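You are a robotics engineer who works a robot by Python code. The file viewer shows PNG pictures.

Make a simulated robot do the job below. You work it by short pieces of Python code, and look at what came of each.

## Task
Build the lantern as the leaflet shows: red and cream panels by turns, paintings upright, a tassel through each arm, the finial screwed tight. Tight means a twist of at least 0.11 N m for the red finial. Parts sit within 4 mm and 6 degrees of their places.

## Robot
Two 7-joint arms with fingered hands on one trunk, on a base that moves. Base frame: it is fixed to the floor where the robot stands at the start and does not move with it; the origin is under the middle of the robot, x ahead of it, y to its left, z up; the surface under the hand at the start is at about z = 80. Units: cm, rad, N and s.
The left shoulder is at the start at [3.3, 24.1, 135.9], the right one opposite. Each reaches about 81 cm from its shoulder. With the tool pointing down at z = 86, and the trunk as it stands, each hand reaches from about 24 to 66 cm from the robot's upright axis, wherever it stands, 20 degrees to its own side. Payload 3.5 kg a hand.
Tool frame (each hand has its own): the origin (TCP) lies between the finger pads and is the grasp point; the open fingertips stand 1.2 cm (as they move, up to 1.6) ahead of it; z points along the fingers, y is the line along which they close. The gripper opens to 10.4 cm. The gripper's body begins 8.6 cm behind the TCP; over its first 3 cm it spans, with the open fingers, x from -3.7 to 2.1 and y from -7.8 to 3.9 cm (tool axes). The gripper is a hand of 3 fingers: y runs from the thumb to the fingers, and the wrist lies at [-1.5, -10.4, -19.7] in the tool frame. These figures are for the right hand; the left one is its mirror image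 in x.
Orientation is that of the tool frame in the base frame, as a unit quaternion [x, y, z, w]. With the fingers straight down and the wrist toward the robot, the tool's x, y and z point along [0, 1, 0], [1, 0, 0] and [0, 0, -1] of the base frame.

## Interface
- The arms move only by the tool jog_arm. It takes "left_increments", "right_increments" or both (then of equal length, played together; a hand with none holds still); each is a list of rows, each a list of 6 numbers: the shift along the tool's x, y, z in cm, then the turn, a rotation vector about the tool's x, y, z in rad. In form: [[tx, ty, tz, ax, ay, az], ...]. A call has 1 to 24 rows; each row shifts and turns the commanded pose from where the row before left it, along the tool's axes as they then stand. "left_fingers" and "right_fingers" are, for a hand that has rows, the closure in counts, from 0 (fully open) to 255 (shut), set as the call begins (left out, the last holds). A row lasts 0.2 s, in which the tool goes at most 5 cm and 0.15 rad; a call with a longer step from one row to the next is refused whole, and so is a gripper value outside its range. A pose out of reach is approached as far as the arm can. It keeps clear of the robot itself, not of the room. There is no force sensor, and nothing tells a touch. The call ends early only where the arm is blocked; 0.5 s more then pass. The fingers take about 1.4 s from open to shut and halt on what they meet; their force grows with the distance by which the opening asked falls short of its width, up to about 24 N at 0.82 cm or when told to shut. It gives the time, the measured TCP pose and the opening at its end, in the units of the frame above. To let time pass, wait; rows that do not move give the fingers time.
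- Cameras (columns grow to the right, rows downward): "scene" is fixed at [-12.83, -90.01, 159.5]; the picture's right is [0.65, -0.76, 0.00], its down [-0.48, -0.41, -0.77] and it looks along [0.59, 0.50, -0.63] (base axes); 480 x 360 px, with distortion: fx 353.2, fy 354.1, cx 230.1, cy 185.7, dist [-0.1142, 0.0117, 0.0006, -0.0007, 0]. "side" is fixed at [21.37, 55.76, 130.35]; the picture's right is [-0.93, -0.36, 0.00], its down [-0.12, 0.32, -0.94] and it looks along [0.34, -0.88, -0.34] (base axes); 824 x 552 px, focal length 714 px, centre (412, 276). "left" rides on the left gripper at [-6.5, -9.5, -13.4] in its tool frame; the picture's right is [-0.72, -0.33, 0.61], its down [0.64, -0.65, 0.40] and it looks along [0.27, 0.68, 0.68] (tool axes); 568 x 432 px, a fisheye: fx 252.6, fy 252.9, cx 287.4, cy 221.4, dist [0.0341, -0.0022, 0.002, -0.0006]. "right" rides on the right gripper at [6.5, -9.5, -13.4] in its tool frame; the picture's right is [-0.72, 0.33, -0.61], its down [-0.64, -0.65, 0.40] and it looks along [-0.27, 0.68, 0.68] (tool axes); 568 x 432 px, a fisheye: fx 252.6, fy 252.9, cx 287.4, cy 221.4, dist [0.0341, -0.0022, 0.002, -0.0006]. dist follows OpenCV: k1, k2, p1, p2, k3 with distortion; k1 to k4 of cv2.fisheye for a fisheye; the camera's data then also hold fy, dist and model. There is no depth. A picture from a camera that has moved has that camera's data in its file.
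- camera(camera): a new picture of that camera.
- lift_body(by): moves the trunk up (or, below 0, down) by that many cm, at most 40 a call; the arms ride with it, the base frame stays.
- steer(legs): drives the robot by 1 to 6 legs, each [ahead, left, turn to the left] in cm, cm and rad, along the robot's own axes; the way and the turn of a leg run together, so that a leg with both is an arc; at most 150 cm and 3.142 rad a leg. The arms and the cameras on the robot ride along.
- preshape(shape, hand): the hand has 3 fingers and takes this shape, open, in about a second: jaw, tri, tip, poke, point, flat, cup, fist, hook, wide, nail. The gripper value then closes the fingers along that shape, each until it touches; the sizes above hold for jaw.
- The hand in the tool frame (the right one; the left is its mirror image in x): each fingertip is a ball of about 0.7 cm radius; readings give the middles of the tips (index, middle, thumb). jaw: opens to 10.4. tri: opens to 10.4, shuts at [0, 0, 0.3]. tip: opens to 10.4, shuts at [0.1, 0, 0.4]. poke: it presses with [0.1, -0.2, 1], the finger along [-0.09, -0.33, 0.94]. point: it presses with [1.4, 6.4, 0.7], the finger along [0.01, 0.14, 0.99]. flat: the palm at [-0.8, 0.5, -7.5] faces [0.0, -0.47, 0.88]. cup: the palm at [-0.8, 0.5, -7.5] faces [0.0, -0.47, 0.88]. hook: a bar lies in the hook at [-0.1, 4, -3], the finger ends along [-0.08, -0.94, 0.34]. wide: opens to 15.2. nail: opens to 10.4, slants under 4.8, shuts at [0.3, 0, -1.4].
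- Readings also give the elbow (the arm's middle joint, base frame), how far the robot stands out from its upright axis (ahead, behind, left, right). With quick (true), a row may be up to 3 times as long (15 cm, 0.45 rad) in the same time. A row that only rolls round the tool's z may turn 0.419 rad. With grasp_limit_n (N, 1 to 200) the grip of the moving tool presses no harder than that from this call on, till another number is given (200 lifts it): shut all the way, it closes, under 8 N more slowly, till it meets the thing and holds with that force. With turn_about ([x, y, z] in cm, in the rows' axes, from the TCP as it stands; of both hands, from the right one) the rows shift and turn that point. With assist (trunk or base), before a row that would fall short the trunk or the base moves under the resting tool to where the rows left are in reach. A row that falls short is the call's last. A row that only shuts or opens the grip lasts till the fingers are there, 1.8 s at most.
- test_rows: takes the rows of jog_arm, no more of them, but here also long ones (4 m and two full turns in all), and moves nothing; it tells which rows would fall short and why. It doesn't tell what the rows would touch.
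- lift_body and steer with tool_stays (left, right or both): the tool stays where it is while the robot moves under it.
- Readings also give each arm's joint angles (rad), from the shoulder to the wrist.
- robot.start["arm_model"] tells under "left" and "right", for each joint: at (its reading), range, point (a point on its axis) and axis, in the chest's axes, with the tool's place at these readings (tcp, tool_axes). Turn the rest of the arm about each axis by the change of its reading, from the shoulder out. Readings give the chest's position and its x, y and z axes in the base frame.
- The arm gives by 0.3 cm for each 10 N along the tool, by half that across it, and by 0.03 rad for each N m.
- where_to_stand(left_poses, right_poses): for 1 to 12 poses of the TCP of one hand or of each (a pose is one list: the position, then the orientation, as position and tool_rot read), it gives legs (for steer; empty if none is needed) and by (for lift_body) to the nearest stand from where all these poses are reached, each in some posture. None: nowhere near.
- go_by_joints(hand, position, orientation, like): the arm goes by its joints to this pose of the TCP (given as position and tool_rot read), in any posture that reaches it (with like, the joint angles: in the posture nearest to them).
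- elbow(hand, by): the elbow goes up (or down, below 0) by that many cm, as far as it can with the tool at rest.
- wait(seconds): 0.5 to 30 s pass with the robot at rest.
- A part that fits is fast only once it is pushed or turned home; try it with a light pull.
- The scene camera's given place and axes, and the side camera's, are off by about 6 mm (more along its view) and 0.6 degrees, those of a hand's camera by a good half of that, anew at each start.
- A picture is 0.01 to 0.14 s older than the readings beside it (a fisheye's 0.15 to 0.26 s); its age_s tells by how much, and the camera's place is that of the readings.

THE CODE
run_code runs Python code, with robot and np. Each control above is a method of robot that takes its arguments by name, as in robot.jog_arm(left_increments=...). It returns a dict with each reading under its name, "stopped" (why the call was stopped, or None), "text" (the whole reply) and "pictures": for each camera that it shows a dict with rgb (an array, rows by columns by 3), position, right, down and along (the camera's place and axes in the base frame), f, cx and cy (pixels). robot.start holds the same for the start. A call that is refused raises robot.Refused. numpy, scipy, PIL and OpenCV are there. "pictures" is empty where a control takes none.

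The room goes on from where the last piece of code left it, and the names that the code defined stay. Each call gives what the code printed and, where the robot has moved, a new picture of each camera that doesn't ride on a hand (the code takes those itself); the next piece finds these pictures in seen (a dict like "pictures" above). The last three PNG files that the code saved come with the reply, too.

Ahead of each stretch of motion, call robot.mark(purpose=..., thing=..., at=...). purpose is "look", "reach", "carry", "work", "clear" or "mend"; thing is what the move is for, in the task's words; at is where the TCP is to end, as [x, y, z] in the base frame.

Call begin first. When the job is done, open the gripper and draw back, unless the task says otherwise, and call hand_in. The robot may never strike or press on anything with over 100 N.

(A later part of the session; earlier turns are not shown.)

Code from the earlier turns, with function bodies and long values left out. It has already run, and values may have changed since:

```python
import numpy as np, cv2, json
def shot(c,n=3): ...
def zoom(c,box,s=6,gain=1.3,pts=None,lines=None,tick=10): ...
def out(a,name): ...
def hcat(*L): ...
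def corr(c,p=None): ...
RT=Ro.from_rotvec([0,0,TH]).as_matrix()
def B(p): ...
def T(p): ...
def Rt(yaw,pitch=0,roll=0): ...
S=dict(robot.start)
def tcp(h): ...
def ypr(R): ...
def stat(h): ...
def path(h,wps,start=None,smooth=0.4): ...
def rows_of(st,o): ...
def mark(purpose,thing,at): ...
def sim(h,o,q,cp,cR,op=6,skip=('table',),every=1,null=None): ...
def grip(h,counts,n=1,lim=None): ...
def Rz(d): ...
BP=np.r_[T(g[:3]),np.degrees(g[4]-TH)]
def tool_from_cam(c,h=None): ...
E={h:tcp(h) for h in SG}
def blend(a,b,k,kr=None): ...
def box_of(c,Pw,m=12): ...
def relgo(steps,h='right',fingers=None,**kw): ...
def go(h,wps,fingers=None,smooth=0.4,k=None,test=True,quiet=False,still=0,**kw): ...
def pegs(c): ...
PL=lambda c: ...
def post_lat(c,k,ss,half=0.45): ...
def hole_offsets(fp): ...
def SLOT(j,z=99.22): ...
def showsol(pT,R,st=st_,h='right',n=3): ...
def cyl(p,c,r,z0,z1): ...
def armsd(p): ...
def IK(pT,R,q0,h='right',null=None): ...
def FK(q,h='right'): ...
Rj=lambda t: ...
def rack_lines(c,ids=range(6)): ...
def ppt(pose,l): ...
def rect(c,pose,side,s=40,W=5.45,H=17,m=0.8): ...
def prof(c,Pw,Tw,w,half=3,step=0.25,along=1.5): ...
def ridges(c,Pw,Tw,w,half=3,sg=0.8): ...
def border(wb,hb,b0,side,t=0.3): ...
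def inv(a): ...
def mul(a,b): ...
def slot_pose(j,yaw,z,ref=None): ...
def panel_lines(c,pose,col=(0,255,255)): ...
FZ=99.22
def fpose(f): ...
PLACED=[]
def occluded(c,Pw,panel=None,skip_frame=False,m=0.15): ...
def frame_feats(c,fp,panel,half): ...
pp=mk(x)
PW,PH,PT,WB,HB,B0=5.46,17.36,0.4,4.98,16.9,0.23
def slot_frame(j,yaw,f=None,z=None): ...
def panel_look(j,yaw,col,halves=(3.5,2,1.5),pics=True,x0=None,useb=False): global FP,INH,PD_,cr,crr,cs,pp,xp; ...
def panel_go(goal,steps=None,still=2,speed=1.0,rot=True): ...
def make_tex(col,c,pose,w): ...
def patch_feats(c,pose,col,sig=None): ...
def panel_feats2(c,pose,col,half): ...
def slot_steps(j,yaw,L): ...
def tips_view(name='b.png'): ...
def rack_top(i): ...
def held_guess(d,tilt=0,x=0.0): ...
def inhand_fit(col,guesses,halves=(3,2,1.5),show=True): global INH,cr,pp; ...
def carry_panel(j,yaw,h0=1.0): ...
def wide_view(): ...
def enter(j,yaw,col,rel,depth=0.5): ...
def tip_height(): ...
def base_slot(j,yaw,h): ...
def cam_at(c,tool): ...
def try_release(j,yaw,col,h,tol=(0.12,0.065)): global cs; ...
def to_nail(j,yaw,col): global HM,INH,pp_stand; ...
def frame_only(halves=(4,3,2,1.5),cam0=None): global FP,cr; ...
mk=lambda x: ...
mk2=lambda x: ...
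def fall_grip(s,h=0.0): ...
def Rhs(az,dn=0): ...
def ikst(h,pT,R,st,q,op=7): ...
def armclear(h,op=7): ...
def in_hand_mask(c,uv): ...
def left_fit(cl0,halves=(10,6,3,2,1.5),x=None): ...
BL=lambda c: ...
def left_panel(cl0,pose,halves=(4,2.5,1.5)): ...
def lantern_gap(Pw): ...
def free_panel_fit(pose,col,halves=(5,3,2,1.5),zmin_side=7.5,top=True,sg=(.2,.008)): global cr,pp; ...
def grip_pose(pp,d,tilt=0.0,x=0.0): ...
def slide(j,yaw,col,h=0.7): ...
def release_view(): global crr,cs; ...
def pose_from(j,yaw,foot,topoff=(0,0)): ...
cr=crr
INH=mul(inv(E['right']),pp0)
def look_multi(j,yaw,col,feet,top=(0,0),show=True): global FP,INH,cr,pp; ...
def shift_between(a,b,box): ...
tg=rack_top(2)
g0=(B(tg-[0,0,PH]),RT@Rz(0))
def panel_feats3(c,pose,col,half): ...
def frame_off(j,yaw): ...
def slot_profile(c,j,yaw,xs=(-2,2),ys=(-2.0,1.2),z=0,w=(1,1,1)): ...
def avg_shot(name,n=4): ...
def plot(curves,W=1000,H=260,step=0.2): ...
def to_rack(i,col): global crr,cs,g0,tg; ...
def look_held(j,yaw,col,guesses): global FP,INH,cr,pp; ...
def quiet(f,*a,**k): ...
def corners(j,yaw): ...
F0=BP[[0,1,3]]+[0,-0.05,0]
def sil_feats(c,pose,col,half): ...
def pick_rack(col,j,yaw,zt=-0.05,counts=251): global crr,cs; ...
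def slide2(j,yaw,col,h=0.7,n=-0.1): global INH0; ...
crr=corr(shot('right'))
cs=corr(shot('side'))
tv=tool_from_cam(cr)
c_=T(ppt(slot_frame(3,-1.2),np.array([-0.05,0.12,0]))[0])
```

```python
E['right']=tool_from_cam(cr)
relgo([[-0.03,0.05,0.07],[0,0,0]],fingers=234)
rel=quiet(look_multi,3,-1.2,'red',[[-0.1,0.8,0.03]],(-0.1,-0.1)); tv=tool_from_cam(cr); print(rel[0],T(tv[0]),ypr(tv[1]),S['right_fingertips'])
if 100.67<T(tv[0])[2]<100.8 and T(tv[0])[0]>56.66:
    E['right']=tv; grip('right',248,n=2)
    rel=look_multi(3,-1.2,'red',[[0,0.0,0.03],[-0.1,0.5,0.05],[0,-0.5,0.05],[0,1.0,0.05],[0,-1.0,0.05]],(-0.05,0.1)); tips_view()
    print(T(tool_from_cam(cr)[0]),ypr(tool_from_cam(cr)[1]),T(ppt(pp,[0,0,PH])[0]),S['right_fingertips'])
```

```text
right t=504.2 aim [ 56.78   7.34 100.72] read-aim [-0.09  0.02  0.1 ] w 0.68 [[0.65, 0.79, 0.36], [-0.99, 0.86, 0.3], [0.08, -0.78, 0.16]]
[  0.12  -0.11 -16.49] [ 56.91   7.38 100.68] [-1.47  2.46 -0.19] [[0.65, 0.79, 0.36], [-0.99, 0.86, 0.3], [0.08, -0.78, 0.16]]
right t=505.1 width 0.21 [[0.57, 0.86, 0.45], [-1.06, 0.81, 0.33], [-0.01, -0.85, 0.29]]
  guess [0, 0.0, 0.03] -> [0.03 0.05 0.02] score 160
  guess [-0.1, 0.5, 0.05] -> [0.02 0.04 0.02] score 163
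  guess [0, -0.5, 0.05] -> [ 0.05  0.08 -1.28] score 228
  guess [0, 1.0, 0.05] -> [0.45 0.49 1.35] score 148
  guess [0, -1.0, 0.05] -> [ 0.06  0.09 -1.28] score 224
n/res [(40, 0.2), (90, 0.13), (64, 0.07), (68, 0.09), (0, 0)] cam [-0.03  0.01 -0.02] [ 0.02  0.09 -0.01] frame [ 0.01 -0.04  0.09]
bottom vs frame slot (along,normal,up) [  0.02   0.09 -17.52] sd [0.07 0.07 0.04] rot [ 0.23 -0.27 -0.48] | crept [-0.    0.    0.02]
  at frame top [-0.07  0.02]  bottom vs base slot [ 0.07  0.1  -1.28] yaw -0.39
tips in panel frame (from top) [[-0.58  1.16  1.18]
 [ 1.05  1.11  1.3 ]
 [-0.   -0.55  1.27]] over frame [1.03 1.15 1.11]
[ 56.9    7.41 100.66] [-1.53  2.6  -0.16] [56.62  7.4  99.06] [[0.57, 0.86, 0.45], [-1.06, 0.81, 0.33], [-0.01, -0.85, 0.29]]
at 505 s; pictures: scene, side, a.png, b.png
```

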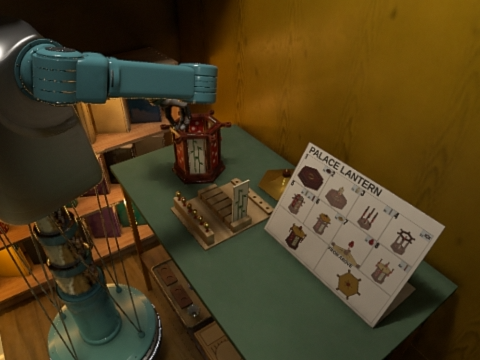

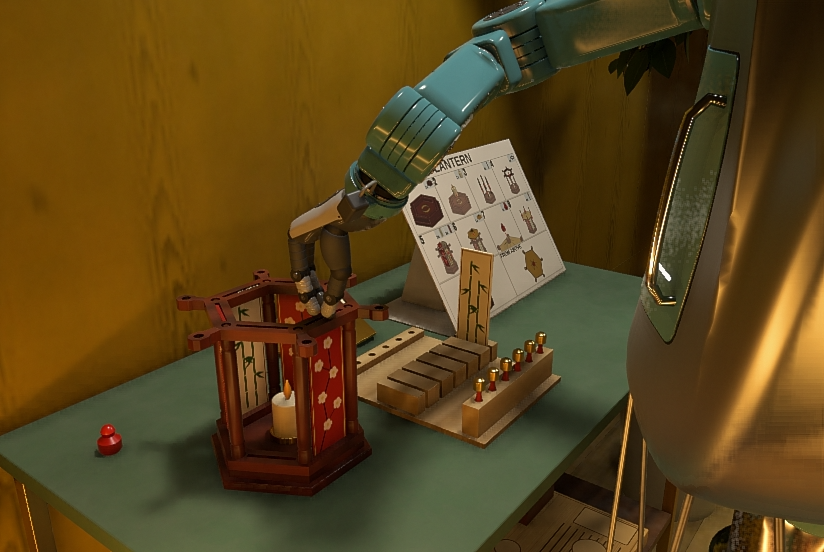

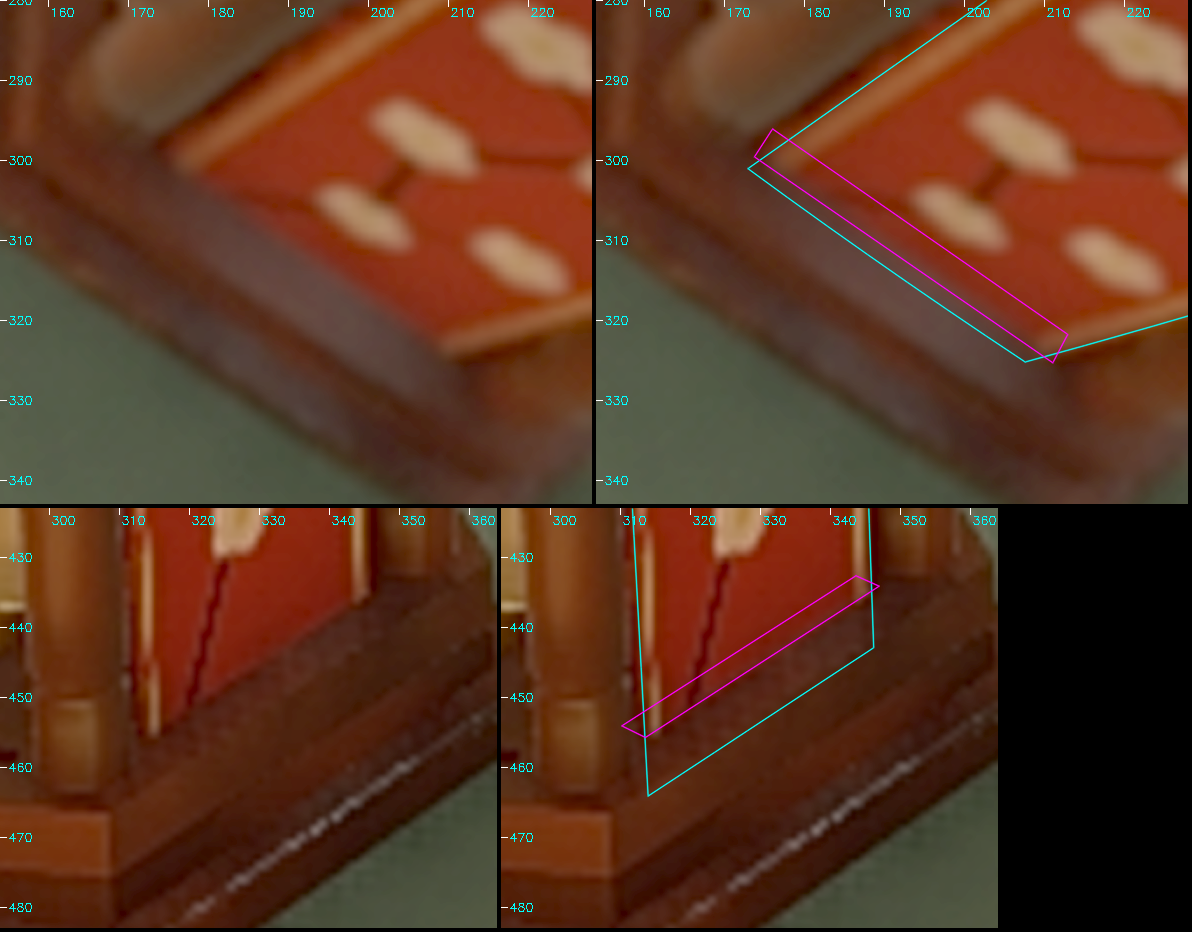

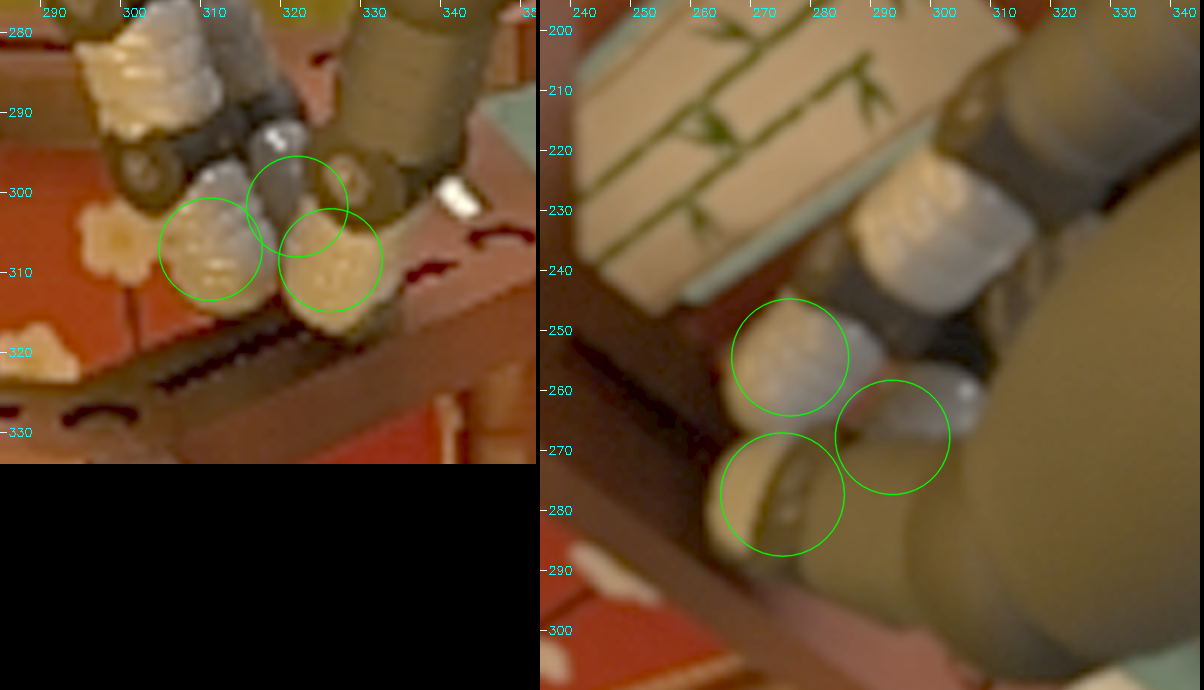

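```python
PLACED.append(3); 
def to_rack(i,col):
    global crr,cs,g0,tg
    tg=rack_top(i)+[0.17,-0.15,0.08]
    mark('reach',col+' panel',tg)
    E['right']=tool_from_cam(cr); p=T(E['right'][0]); y0=ypr(E['right'][1])[0]
    mid=0.25*p+0.75*tg; mid[2]=103.5
    go('right',[(p+[0,0,2.0],None,2.0),(mid,Rt(0.25*y0+0.75*90,3),3.5,0.14),(tg+[0,0,3.6],Rt(90,3.5),3.0,0.14),(tg+[0,0,1.7],None,1.5)],fingers=206,still=2,k=0.2)
    crr=corr(shot('right')); cs=corr(shot('side')); g0=(B(tg-[0,0,PH]),RT@Rz(0))
    free_panel_fit(g0,col,halves=(2,1.5,1.2)); tv=tool_from_cam(cr)
    print('tool',T(tv[0]),ypr(tv[1]),'top in tool',ppt(mul(inv(tv),pp),[0,0,PH])[0],S['right_fingertips'])
    out(hcat(zoom(cr,(180,220,320,350),5,1.8,lines=panel_lines(cr,pp)),zoom(cs,box_of(cs,ppt(pp,[[0,0,PH-3]]),45),6,1.6,lines=panel_lines(cs,pp))),'a.png')
to_rack(5,'cream')
```

```text
right t=508.9 aim [ 58.05 -27.21  99.26] read-aim [-0.41 -0.11 -0.4 ] [0.36 0.5  0.08] w 1.84 q [ 1.45  1.41 -2.02  1.47  2.5  -0.89 -1.73] elb [ 37.   -45.41 133.52]
[(61, 0.06), (41, 0.12)] cam [-0.09  0.04 -0.02] [-0.16 -0.35 -0.08] top [ 58.05 -27.44  97.67] axes [[1.0, -0.003, -0.002], [0.003, 0.999, 0.046], [0.002, -0.046, 0.999]]
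tool [ 57.63 -27.44  98.85] [90.07  3.59  0.59] top in tool [-0.43 -0.07  1.17] [[0.59, 1.73, 0.4], [-1.15, 1.64, 0.45], [0.02, -1.81, 0.27]]
at 509 s; pictures: scene, side, a.png
```

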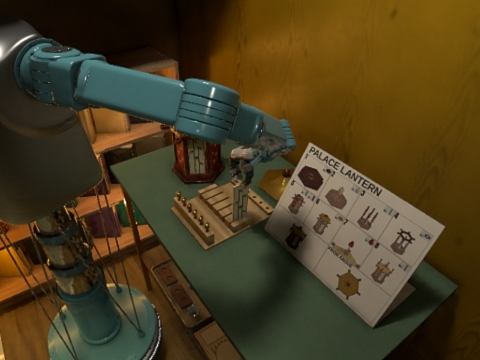

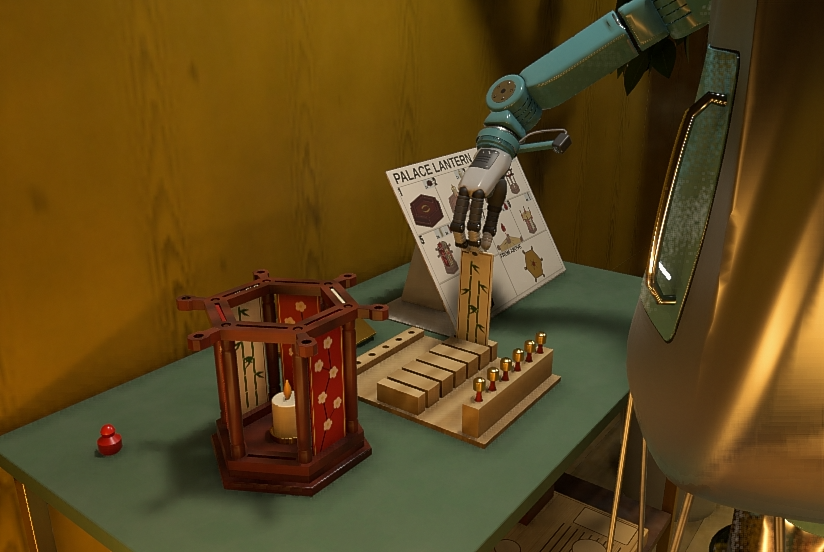

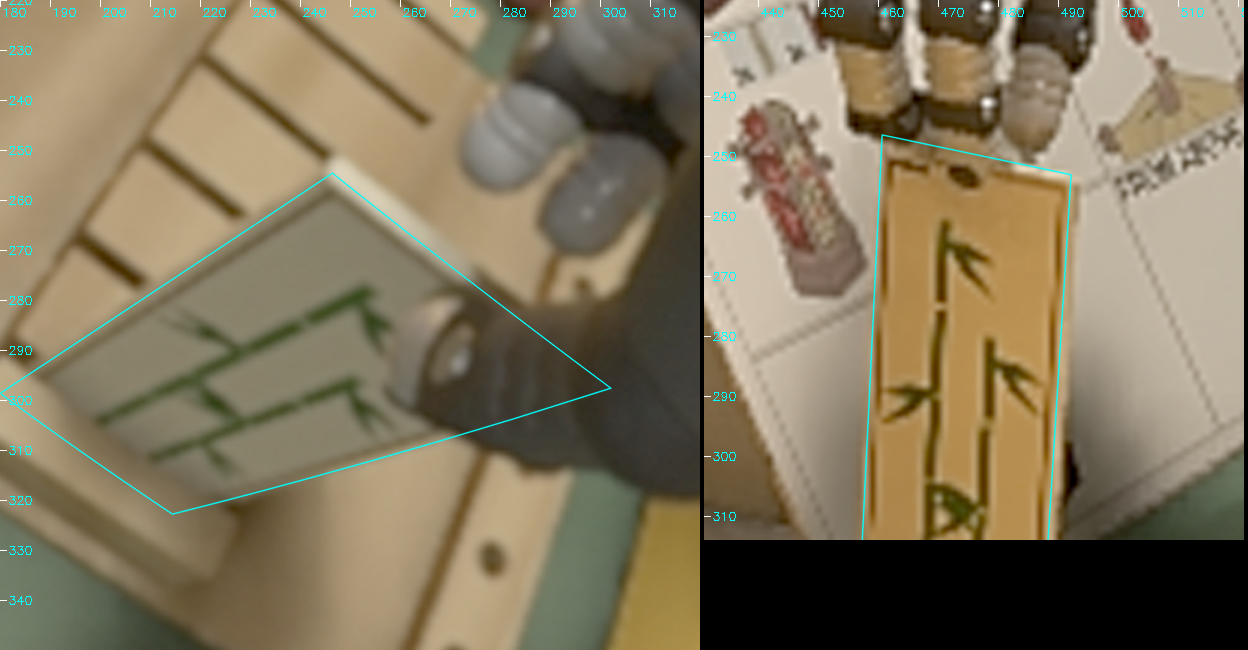

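```python
p=T(tcp('right')[0]); s2=T(slot_frame(2,118.8)[0]); print(s2)
W=[(p+[0.4,0,20],None,4),([s2[0],s2[1],118.4],Rt(118.8,5),4,0.14),([s2[0],s2[1],100.8],None,4)]
st,o=path('right',W,smooth=0.2); rows=rows_of(st,o); print(len(rows)); print(robot.test_rows(right_increments=rows)['text'])
try: sim('right',W)
except Exception as e: print(e)
print([j['range'] for j in robot.start['arm_model']['right']['joints']] if 'joints' in robot.start['arm_model']['right'] else robot.start['arm_model']['right'].keys())
```

```text
[60.13 13.17 99.22]
21
every row is in reach
right fingertips at the last pose, as now bent (base frame): [[60.6, -1.2, 100.9], [62.3, -0.8, 100.9], [62.0, -4.5, 100.7]]
sim() missing 3 required positional arguments: 'q', 'cp', and 'cR'
dict_keys(['at', 'range', 'point', 'axis', 'slides', 'tcp', 'tool_axes'])
at 509 s; pictures: scene, side
```

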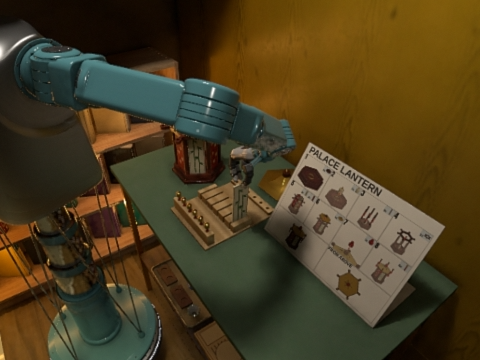

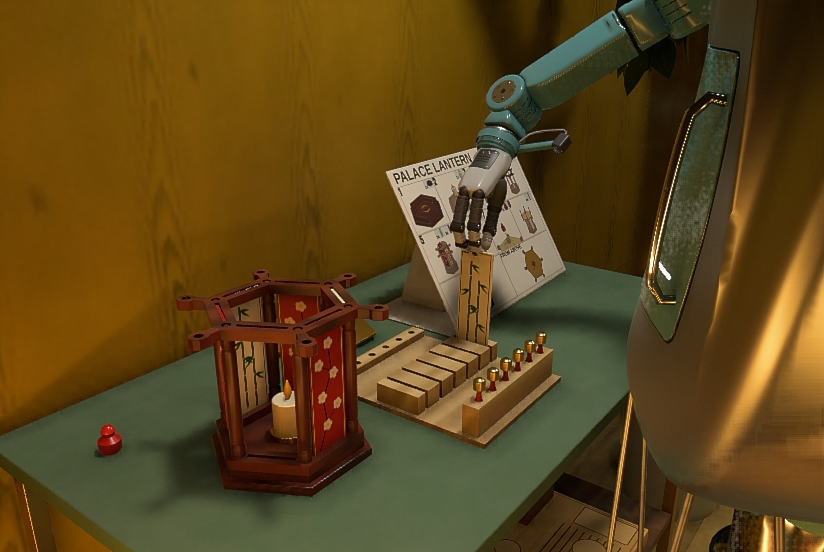

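```python
pick_rack('cream',2,118.8,zt=0.0,counts=251)
```

```text
right t=509.7 aim [ 58.05 -27.44  97.67] read-aim [-0.01  0.06  0.37] [ 0.27 -0.09 -0.02] w 1.84 q [ 1.42  1.38 -2.01  1.43  2.54 -0.88 -1.77] elb [ 37.68 -44.77 133.02]
right t=511.0 width 0.01 [[0.54, 0.54, 0.51], [-0.93, 0.56, 0.31], [0.02, -0.72, 0.33]]
right t=512.6 aim [ 58.05 -27.34 102.67] read-aim [0.16 0.08 0.24] [ 0.27 -0.08 -0.13] w 0.01 q [ 1.52  1.46 -1.95  1.52  2.4  -0.97 -1.59] elb [ 35.4  -45.99 134.09]
156 [(76, 0.06), (83, 0.12)] top in tool [-0.07 -0.17  0.02] foot [-0.54 -0.95 17.35] rot [ 2.63 -1.49 -2.42]
[[0.69, 0.53, 0.46], [-1.11, 0.54, 0.28], [0.02, -0.72, 0.33]] [ 58.34 -27.14  85.41] [-0.02 -0.02  1.  ]
at 513 s; pictures: scene, side, a.png
```

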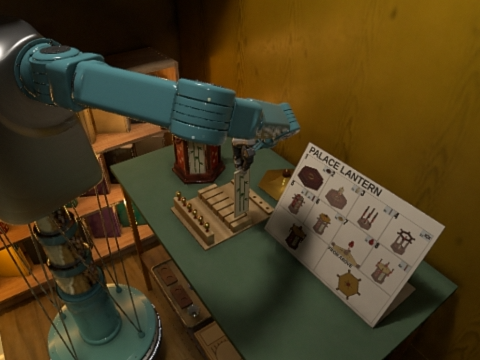

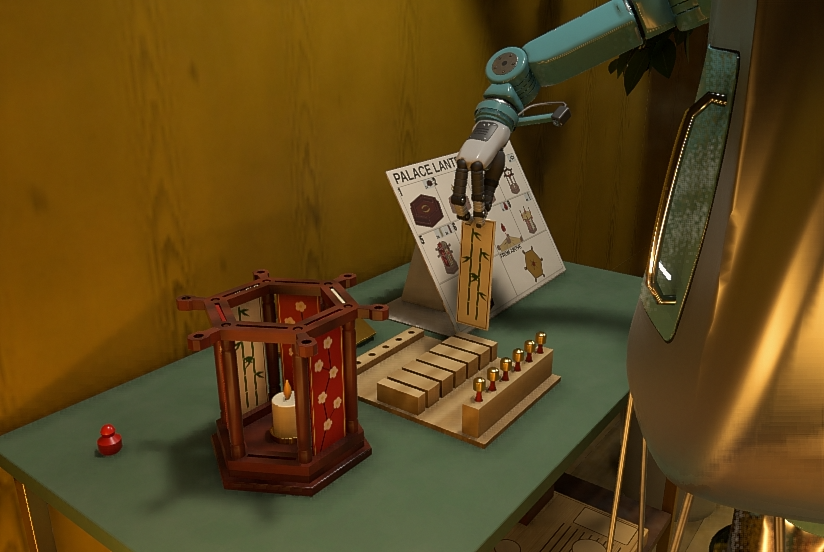

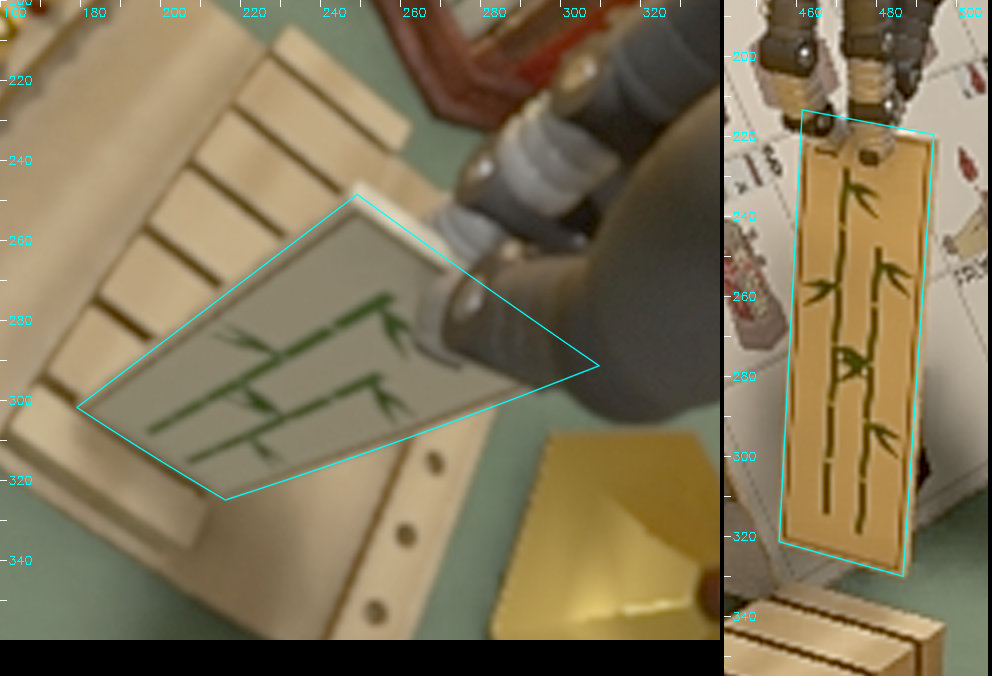

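```python
FP=F0.copy()
E['right']=blend(E['right'],tool_from_cam(cr),0.5); INH0=INH
carry_panel(2,118.8,h0=1.2)
rel=look_held(2,118.8,'cream',[(2.6,-2.4,-1.5),(4.2,2,-1.0),(4,-4,-1.0)]); print(S['right_fingertips'],ppt(INH,[0,0,PH])[0])
```

```text
[ 59.99  13.29 117.81] [116.36   2.59   1.55]
right t=518.2 aim [ 59.99  13.29 117.81] read-aim [0.16 0.04 0.48] [ 0.22 -0.   -0.02] w 0.01 q [ 1.72  0.38 -1.74  1.1   2.35 -1.18 -1.13] elb [ 50.48 -18.52 138.53]
  guess (2.6, -2.4, -1.5) -> [-0.11 -0.43  1.61] [ 4.2  -0.63 -2.79] score 276
  guess (4.2, 2, -1.0) -> [-0.11 -0.43  1.61] [ 4.21 -0.64 -2.74] score 274
  guess (4, -4, -1.0) -> [-0.11 -0.43  1.62] [ 4.22 -0.62 -2.78] score 267
n/res [(103, 0.16), (73, 0.12), (67, 0.06), (83, 0.12), (15, 0.16)] cam [-0.01  0.01 -0.02] [0.01 0.03 0.01] frame [ 0.04 -0.04  0.07]
bottom vs frame slot (along,normal,up) [-0.11 -0.43  1.61] sd [0.02 0.03 0.02] rot [-1.23  0.49  0.25] | crept [-0.    0.    0.01]
[[0.57, 0.54, 0.51], [-1.04, 0.74, 0.51], [0.06, -0.67, 0.29]] [-0.07 -0.15 -0.01]
at 518 s; pictures: scene, side, a.png
```

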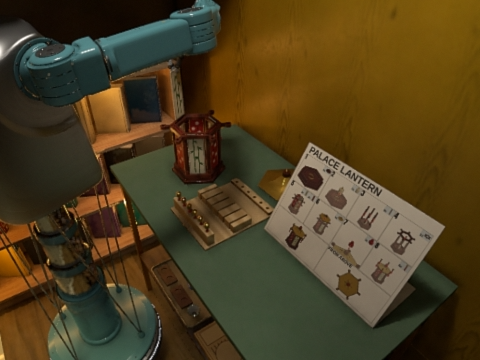

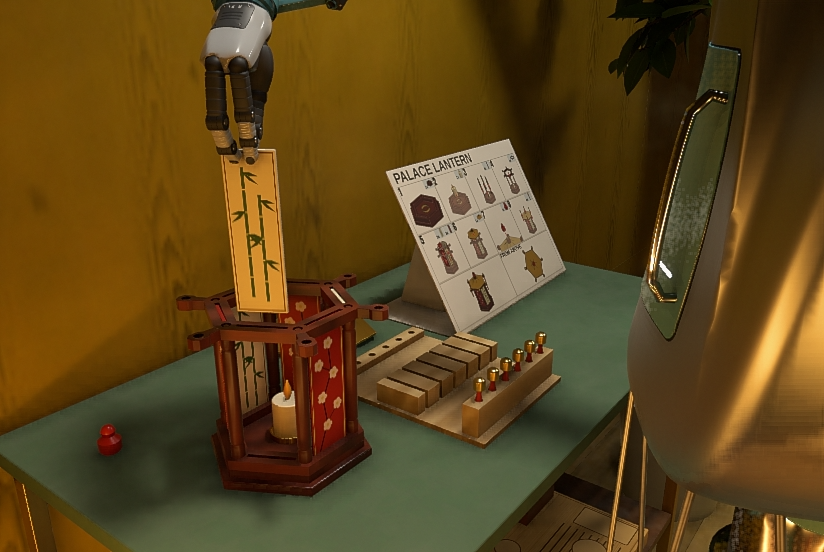

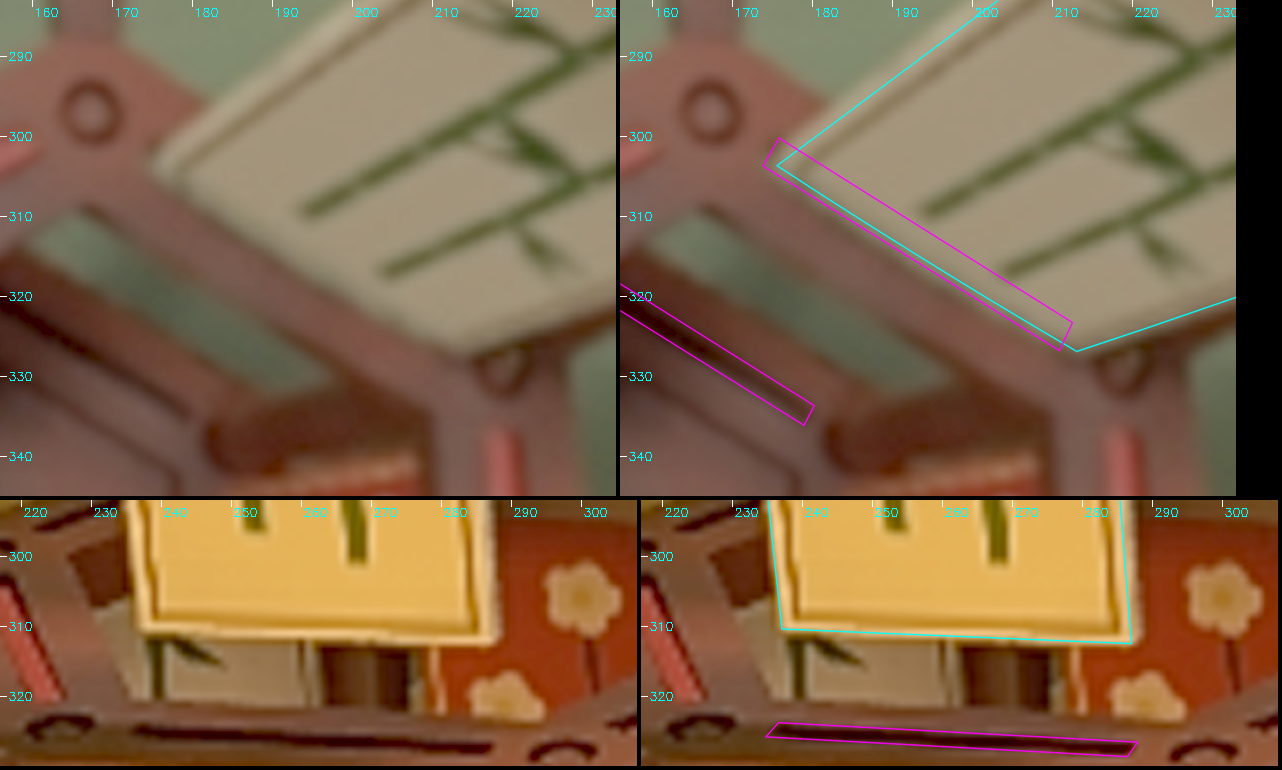

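```python
panel_go(slot_frame(2,118.8,z=FZ+0.35),still=1)
rel=panel_look(2,118.8,'cream')
```

```text
right t=519.3 aim [ 60.03  13.28 116.93] read-aim [ 0.14 -0.01  0.07] [-0.51  0.08 -0.28] w 0.01 q [ 1.69  0.4  -1.73  1.12  2.34 -1.14 -1.14] elb [ 50.6  -19.08 137.79]
n/res [(99, 0.16), (64, 0.16), (69, 0.05), (83, 0.11), (15, 0.12)] cam [ 0.05  0.03 -0.02] [-0.29 -0.18  0.4 ] frame [ 0.06 -0.03  0.02]
bottom vs frame slot (along,normal,up) [-0.09 -0.13  0.29] sd [0.02 0.03 0.02] rot [ 0.    0.24 -0.39] | crept [-0.01  0.04  0.02]
at 519 s; pictures: scene, side, a.png
```

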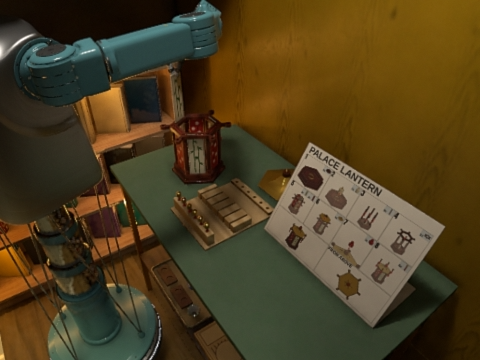

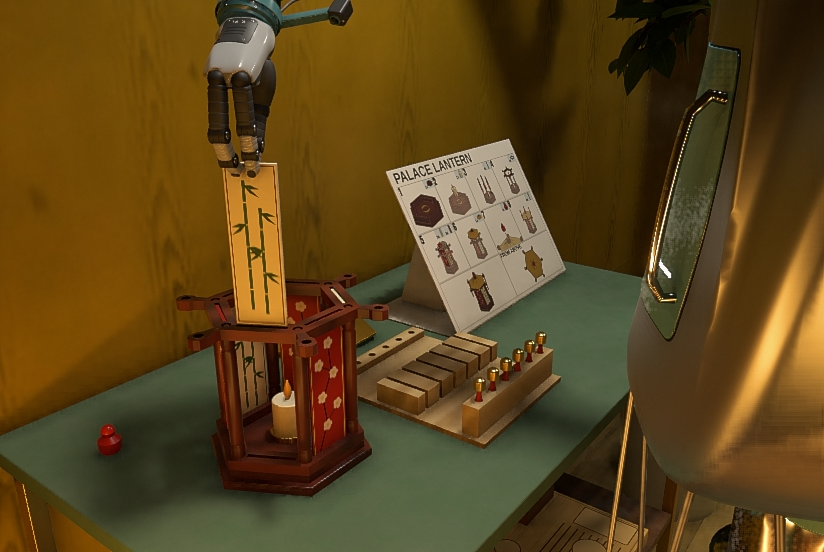

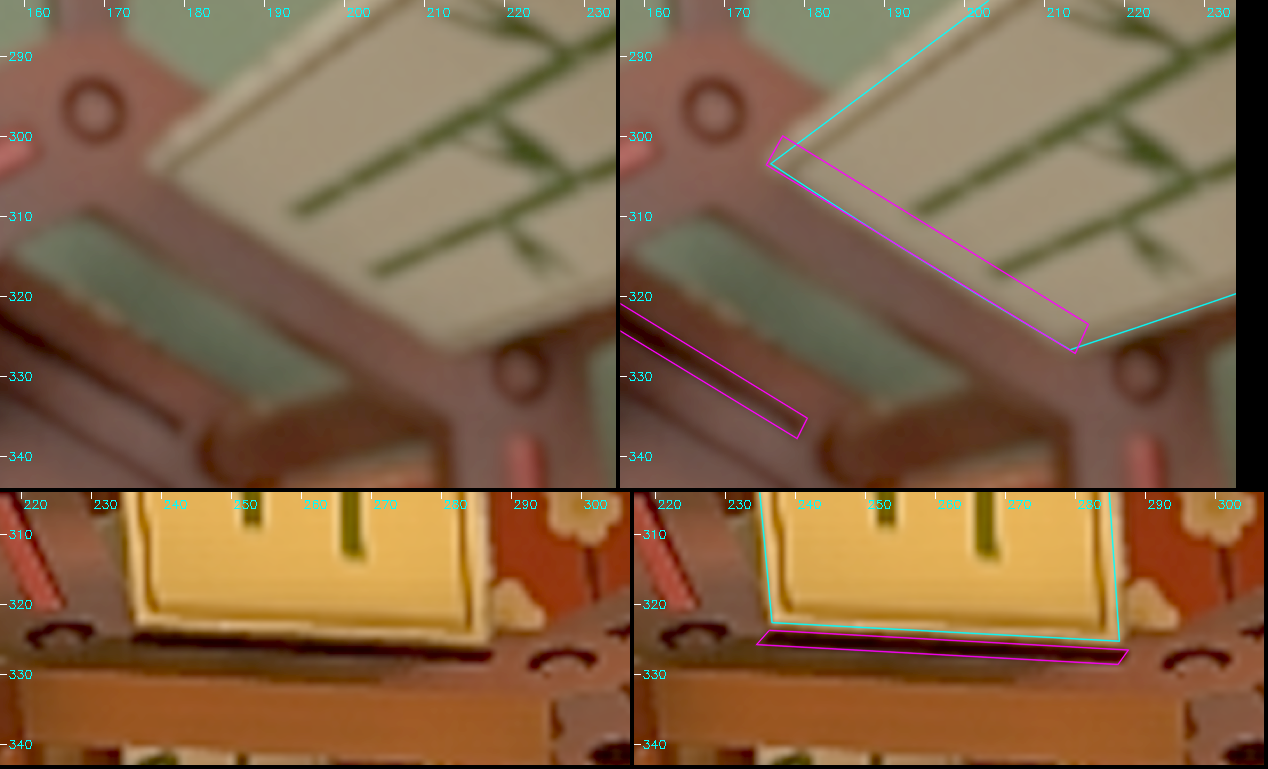

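```python
rel=enter(2,118.8,'cream',(rel[0]*[0.7,0.8,1],rel[1]),depth=0.35)
```

```text
right t=520.3 aim [ 60.12  13.32 116.24] read-aim [-0.04  0.12 -0.01] w 0.01 [[0.57, 0.54, 0.51], [-1.04, 0.74, 0.51], [0.06, -0.67, 0.29]]
n/res [(94, 0.16), (58, 0.14), (70, 0.05), (74, 0.12), (15, 0.17)] cam [-0.11 -0.02  0.11] [ 0.04  0.09 -0.09] frame [ 0.05 -0.05  0.05]
bottom vs frame slot (along,normal,up) [-0.01  0.04 -0.46] sd [0.02 0.03 0.02] rot [-0.13  0.19 -0.27] | crept [ 0.01 -0.04 -0.  ]
  at frame top [-0.01  0.04]  bottom vs base slot [-0.   -0.02 15.78] yaw -0.22
at 520 s; pictures: scene, side, a.png
```

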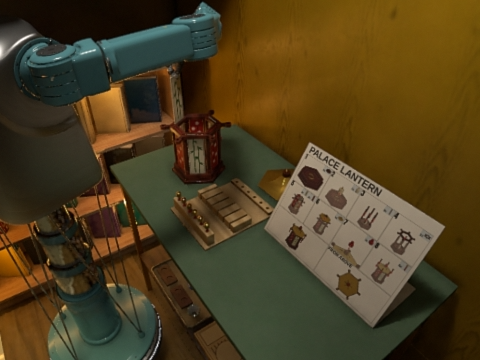

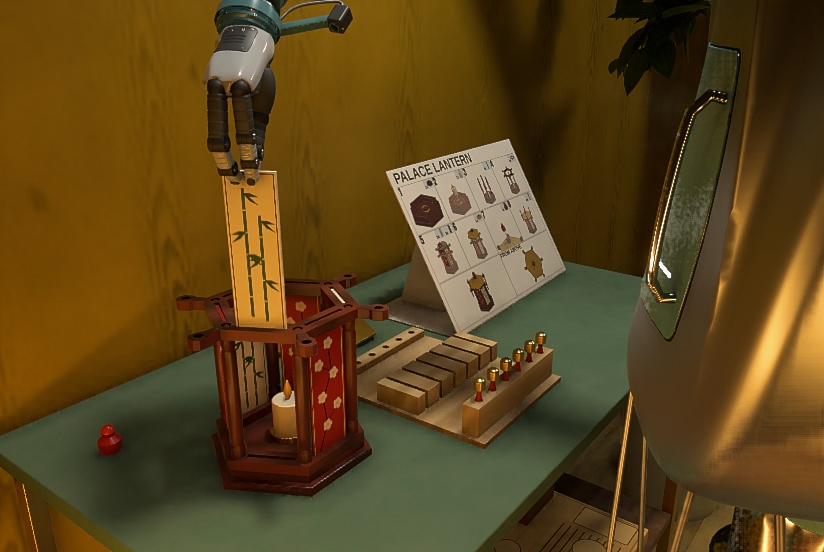

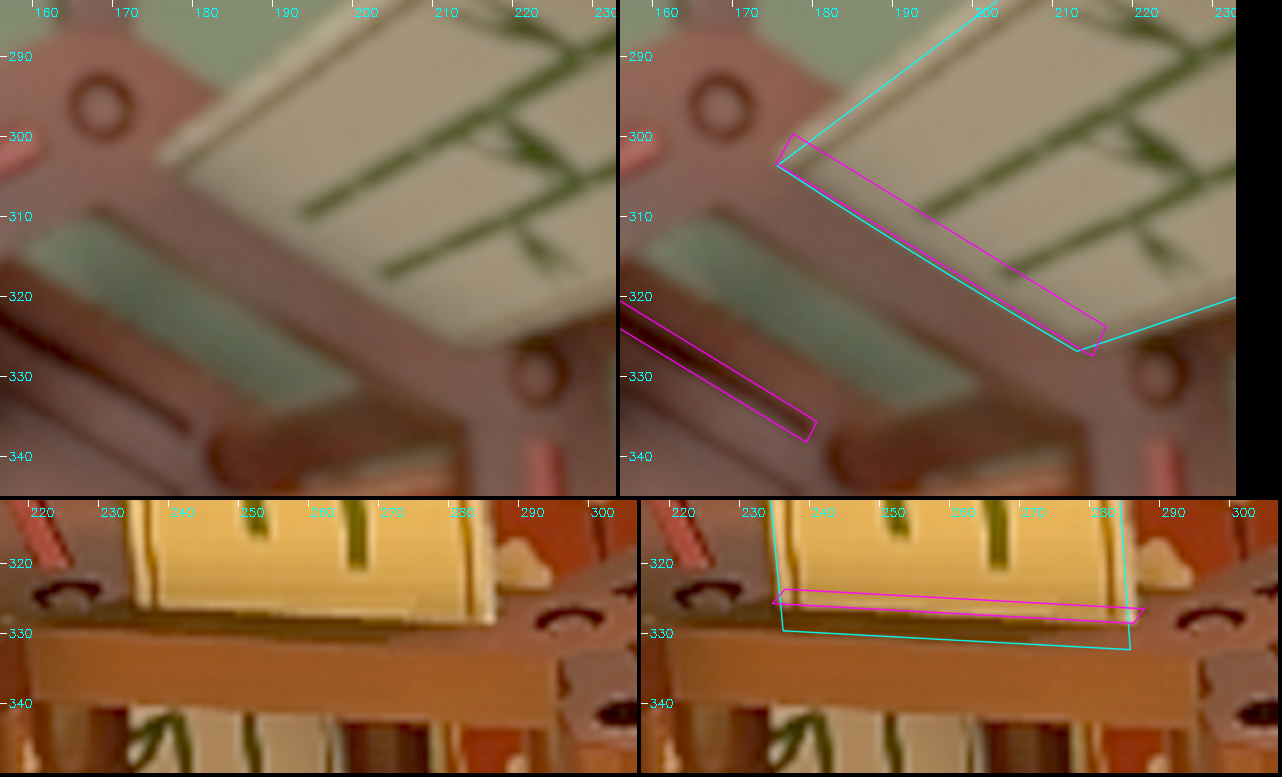

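```python
FREST=FP.copy(); print(FREST-BP[[0,1,3]],frame_off(2,118.8))
rel=slide2(2,118.8,'cream',h=0.65,n=-0.12)
```

```text
[ 0.05 -0.05  0.05] [ 0.01 -0.07]
right t=522.8 aim [ 60.05  13.28 101.  ] read-aim [0.09 0.2  0.34] [ 0.16 -0.1   0.37] w 0.01 q [ 1.39  0.31 -1.76  0.92  2.31 -1.   -1.4 ] elb [ 49.96 -16.34 129.41]
  guess [0, -0.12, 0.65] -> [ 0.15 -0.02  0.79] score 217
  guess [0, 0.18, 0.65] -> [ 0.15 -0.03  0.79] score 220
  guess [0, -0.42, 0.65] -> [ 0.17 -0.09  0.77] score 213
n/res [(52, 0.11), (58, 0.12), (56, 0.09), (79, 0.1), (8, 0.11)] cam [ 0.    0.02 -0.02] [ 0.08 -0.01 -0.05] frame [ 0.04 -0.04  0.09]
bottom vs frame slot (along,normal,up) [  0.15   0.03 -15.44] sd [0.02 0.04 0.02] rot [-0.09 -0.23  0.2 ] | crept [-0.   -0.    0.01]
  at frame top [0.09 0.06]  bottom vs base slot [ 0.15 -0.02  0.8 ] yaw 0.30
[ 60.08  13.29 101.19] [116.49   4.46   0.42] [-0.09 -0.08  0.04] [[0.57, 0.54, 0.51], [-1.04, 0.74, 0.51], [0.06, -0.67, 0.29]]
at 523 s; pictures: scene, side, a.png
```

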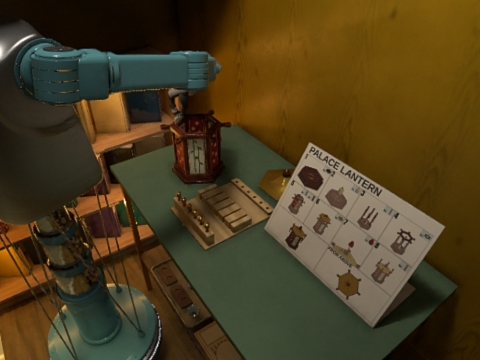

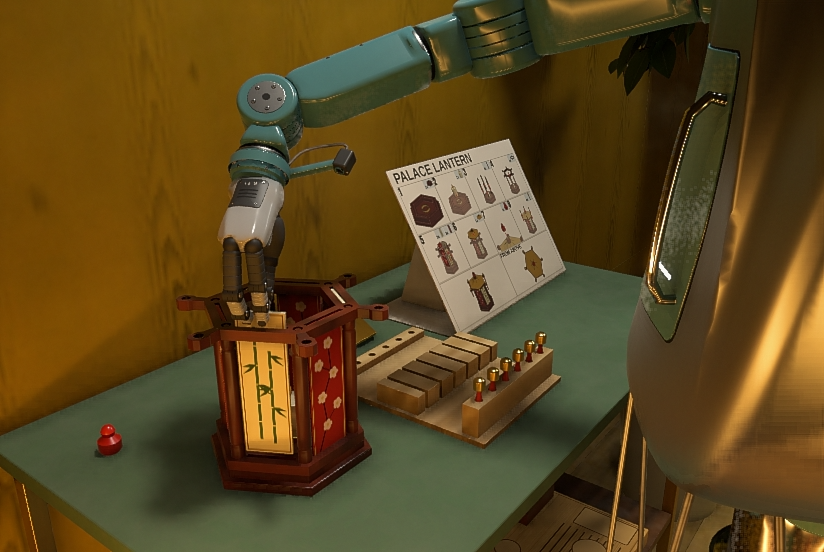

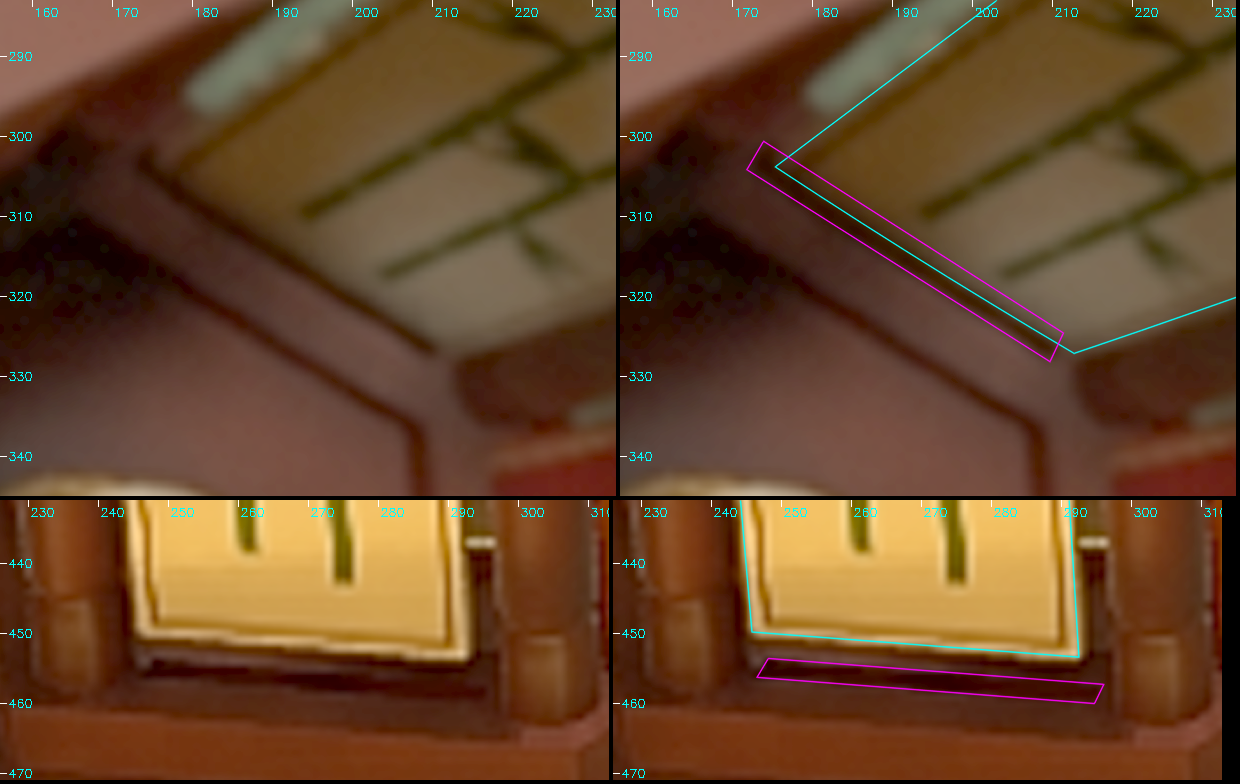

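```python
panel_go(pose_from(2,118.8,[0.0,-0.11,0.43],frame_off(2,118.8)+[0,0.01]),still=1)
rel=look_multi(2,118.8,'cream',[[0,-0.11,0.43]],frame_off(2,118.8)); print(T(tool_from_cam(cr)[0]),ypr(tool_from_cam(cr)[1]),ppt(INH,[0,0,PH])[0],S['right_fingertips'])
```

```text
right t=523.5 aim [ 60.04  13.21 100.82] read-aim [0.05 0.01 0.05] [-0.62 -0.   -0.38] w 0.01 q [ 1.39  0.31 -1.76  0.92  2.31 -1.   -1.39] elb [ 49.67 -16.56 128.7 ]
  guess [0, -0.11, 0.43] -> [-0.15 -0.18  0.45] score 212
n/res [(53, 0.19), (59, 0.13), (62, 0.09), (81, 0.09), (0, 0)] cam [ 0.03 -0.03  0.01] [-0.08 -0.09  0.01] frame [ 0.04 -0.05  0.12]
bottom vs frame slot (along,normal,up) [ -0.14  -0.13 -15.79] sd [0.03 0.05 0.02] rot [-0.37  0.26 -0.52] | crept [-0.01  0.02  0.01]
  at frame top [-0.07 -0.03]  bottom vs base slot [-0.14 -0.2   0.44] yaw -0.40
[ 60.    13.21 100.93] [116.05   3.64   1.17] [-0.06 -0.14  0.13] [[0.57, 0.54, 0.51], [-1.04, 0.74, 0.51], [0.06, -0.67, 0.29]]
at 524 s; pictures: scene, side, a.png
```

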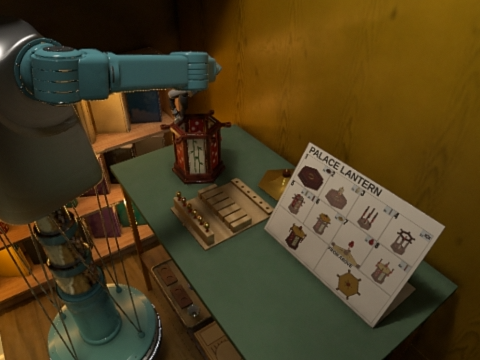

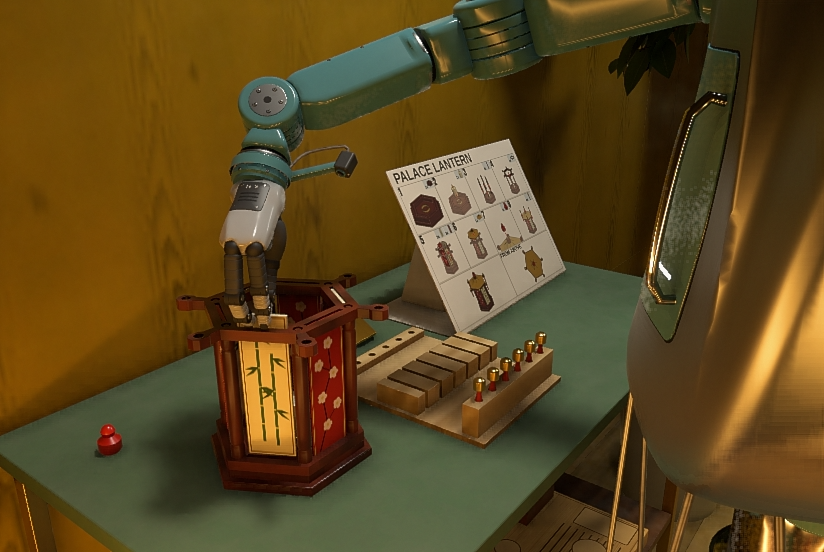

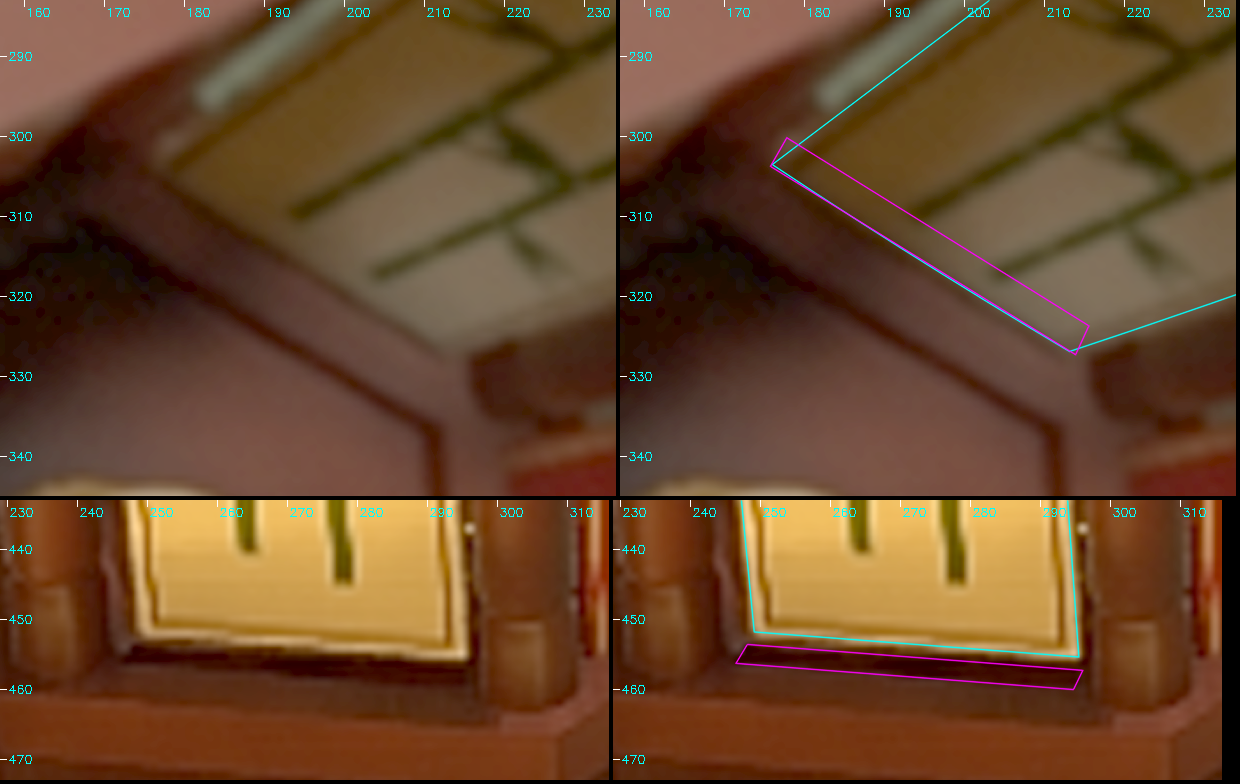

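```python
import inspect
stat('right'); stat('left')
```

```text
right t=523.5 T [ 60.09  13.23 100.87] ypr [115.78   3.77   0.91] w 0.01 q [ 1.39  0.31 -1.76  0.92  2.31 -1.   -1.39] elb [ 49.67 -16.56 128.7 ]
left t=523.5 T [28.02 35.18 87.95] ypr [ 54.83   0.07 -59.94] w 7.82 q [-0.66  0.32  0.04  1.77  2.27 -0.21 -0.82] elb [-14.09  29.03 112.11]
at 524 s; pictures: none, as the robot has not moved
```

```python
mark('carry','cream panel',[60.0,13.2,100.9])
panel_go(pose_from(2,118.8,[0,-0.11,0.4],frame_off(2,118.8)+[0,0.01]),still=1)
look_multi(2,118.8,'cream',[[0,-0.11,0.4],[0,-0.25,0.44]],frame_off(2,118.8))
```

```text
right t=524.2 aim [ 60.04  13.26 100.89] read-aim [0.1  0.14 0.05] [ 0.35 -0.15 -0.12] w 0.01 q [ 1.38  0.31 -1.75  0.91  2.31 -1.   -1.4 ] elb [ 49.75 -16.84 128.72]
  guess [0, -0.11, 0.4] -> [ 0.03 -0.07  0.37] score 223
  guess [0, -0.25, 0.44] -> [ 0.03 -0.08  0.37] score 222
n/res [(53, 0.18), (59, 0.15), (58, 0.04), (81, 0.08), (0, 0)] cam [-0.04  0.    0.01] [0.02 0.1  0.02] frame [ 0.07  0.03 -0.21]
bottom vs frame slot (along,normal,up) [ -0.07  -0.06 -15.85] sd [0.03 0.04 0.02] rot [-0.01 -0.08  0.  ] | crept [ 0.01 -0.02 -0.02]
  at frame top [-0.1  -0.05]  bottom vs base slot [ 0.03 -0.07  0.38] yaw -0.21
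at 524 s; pictures: scene, side, a.png
```

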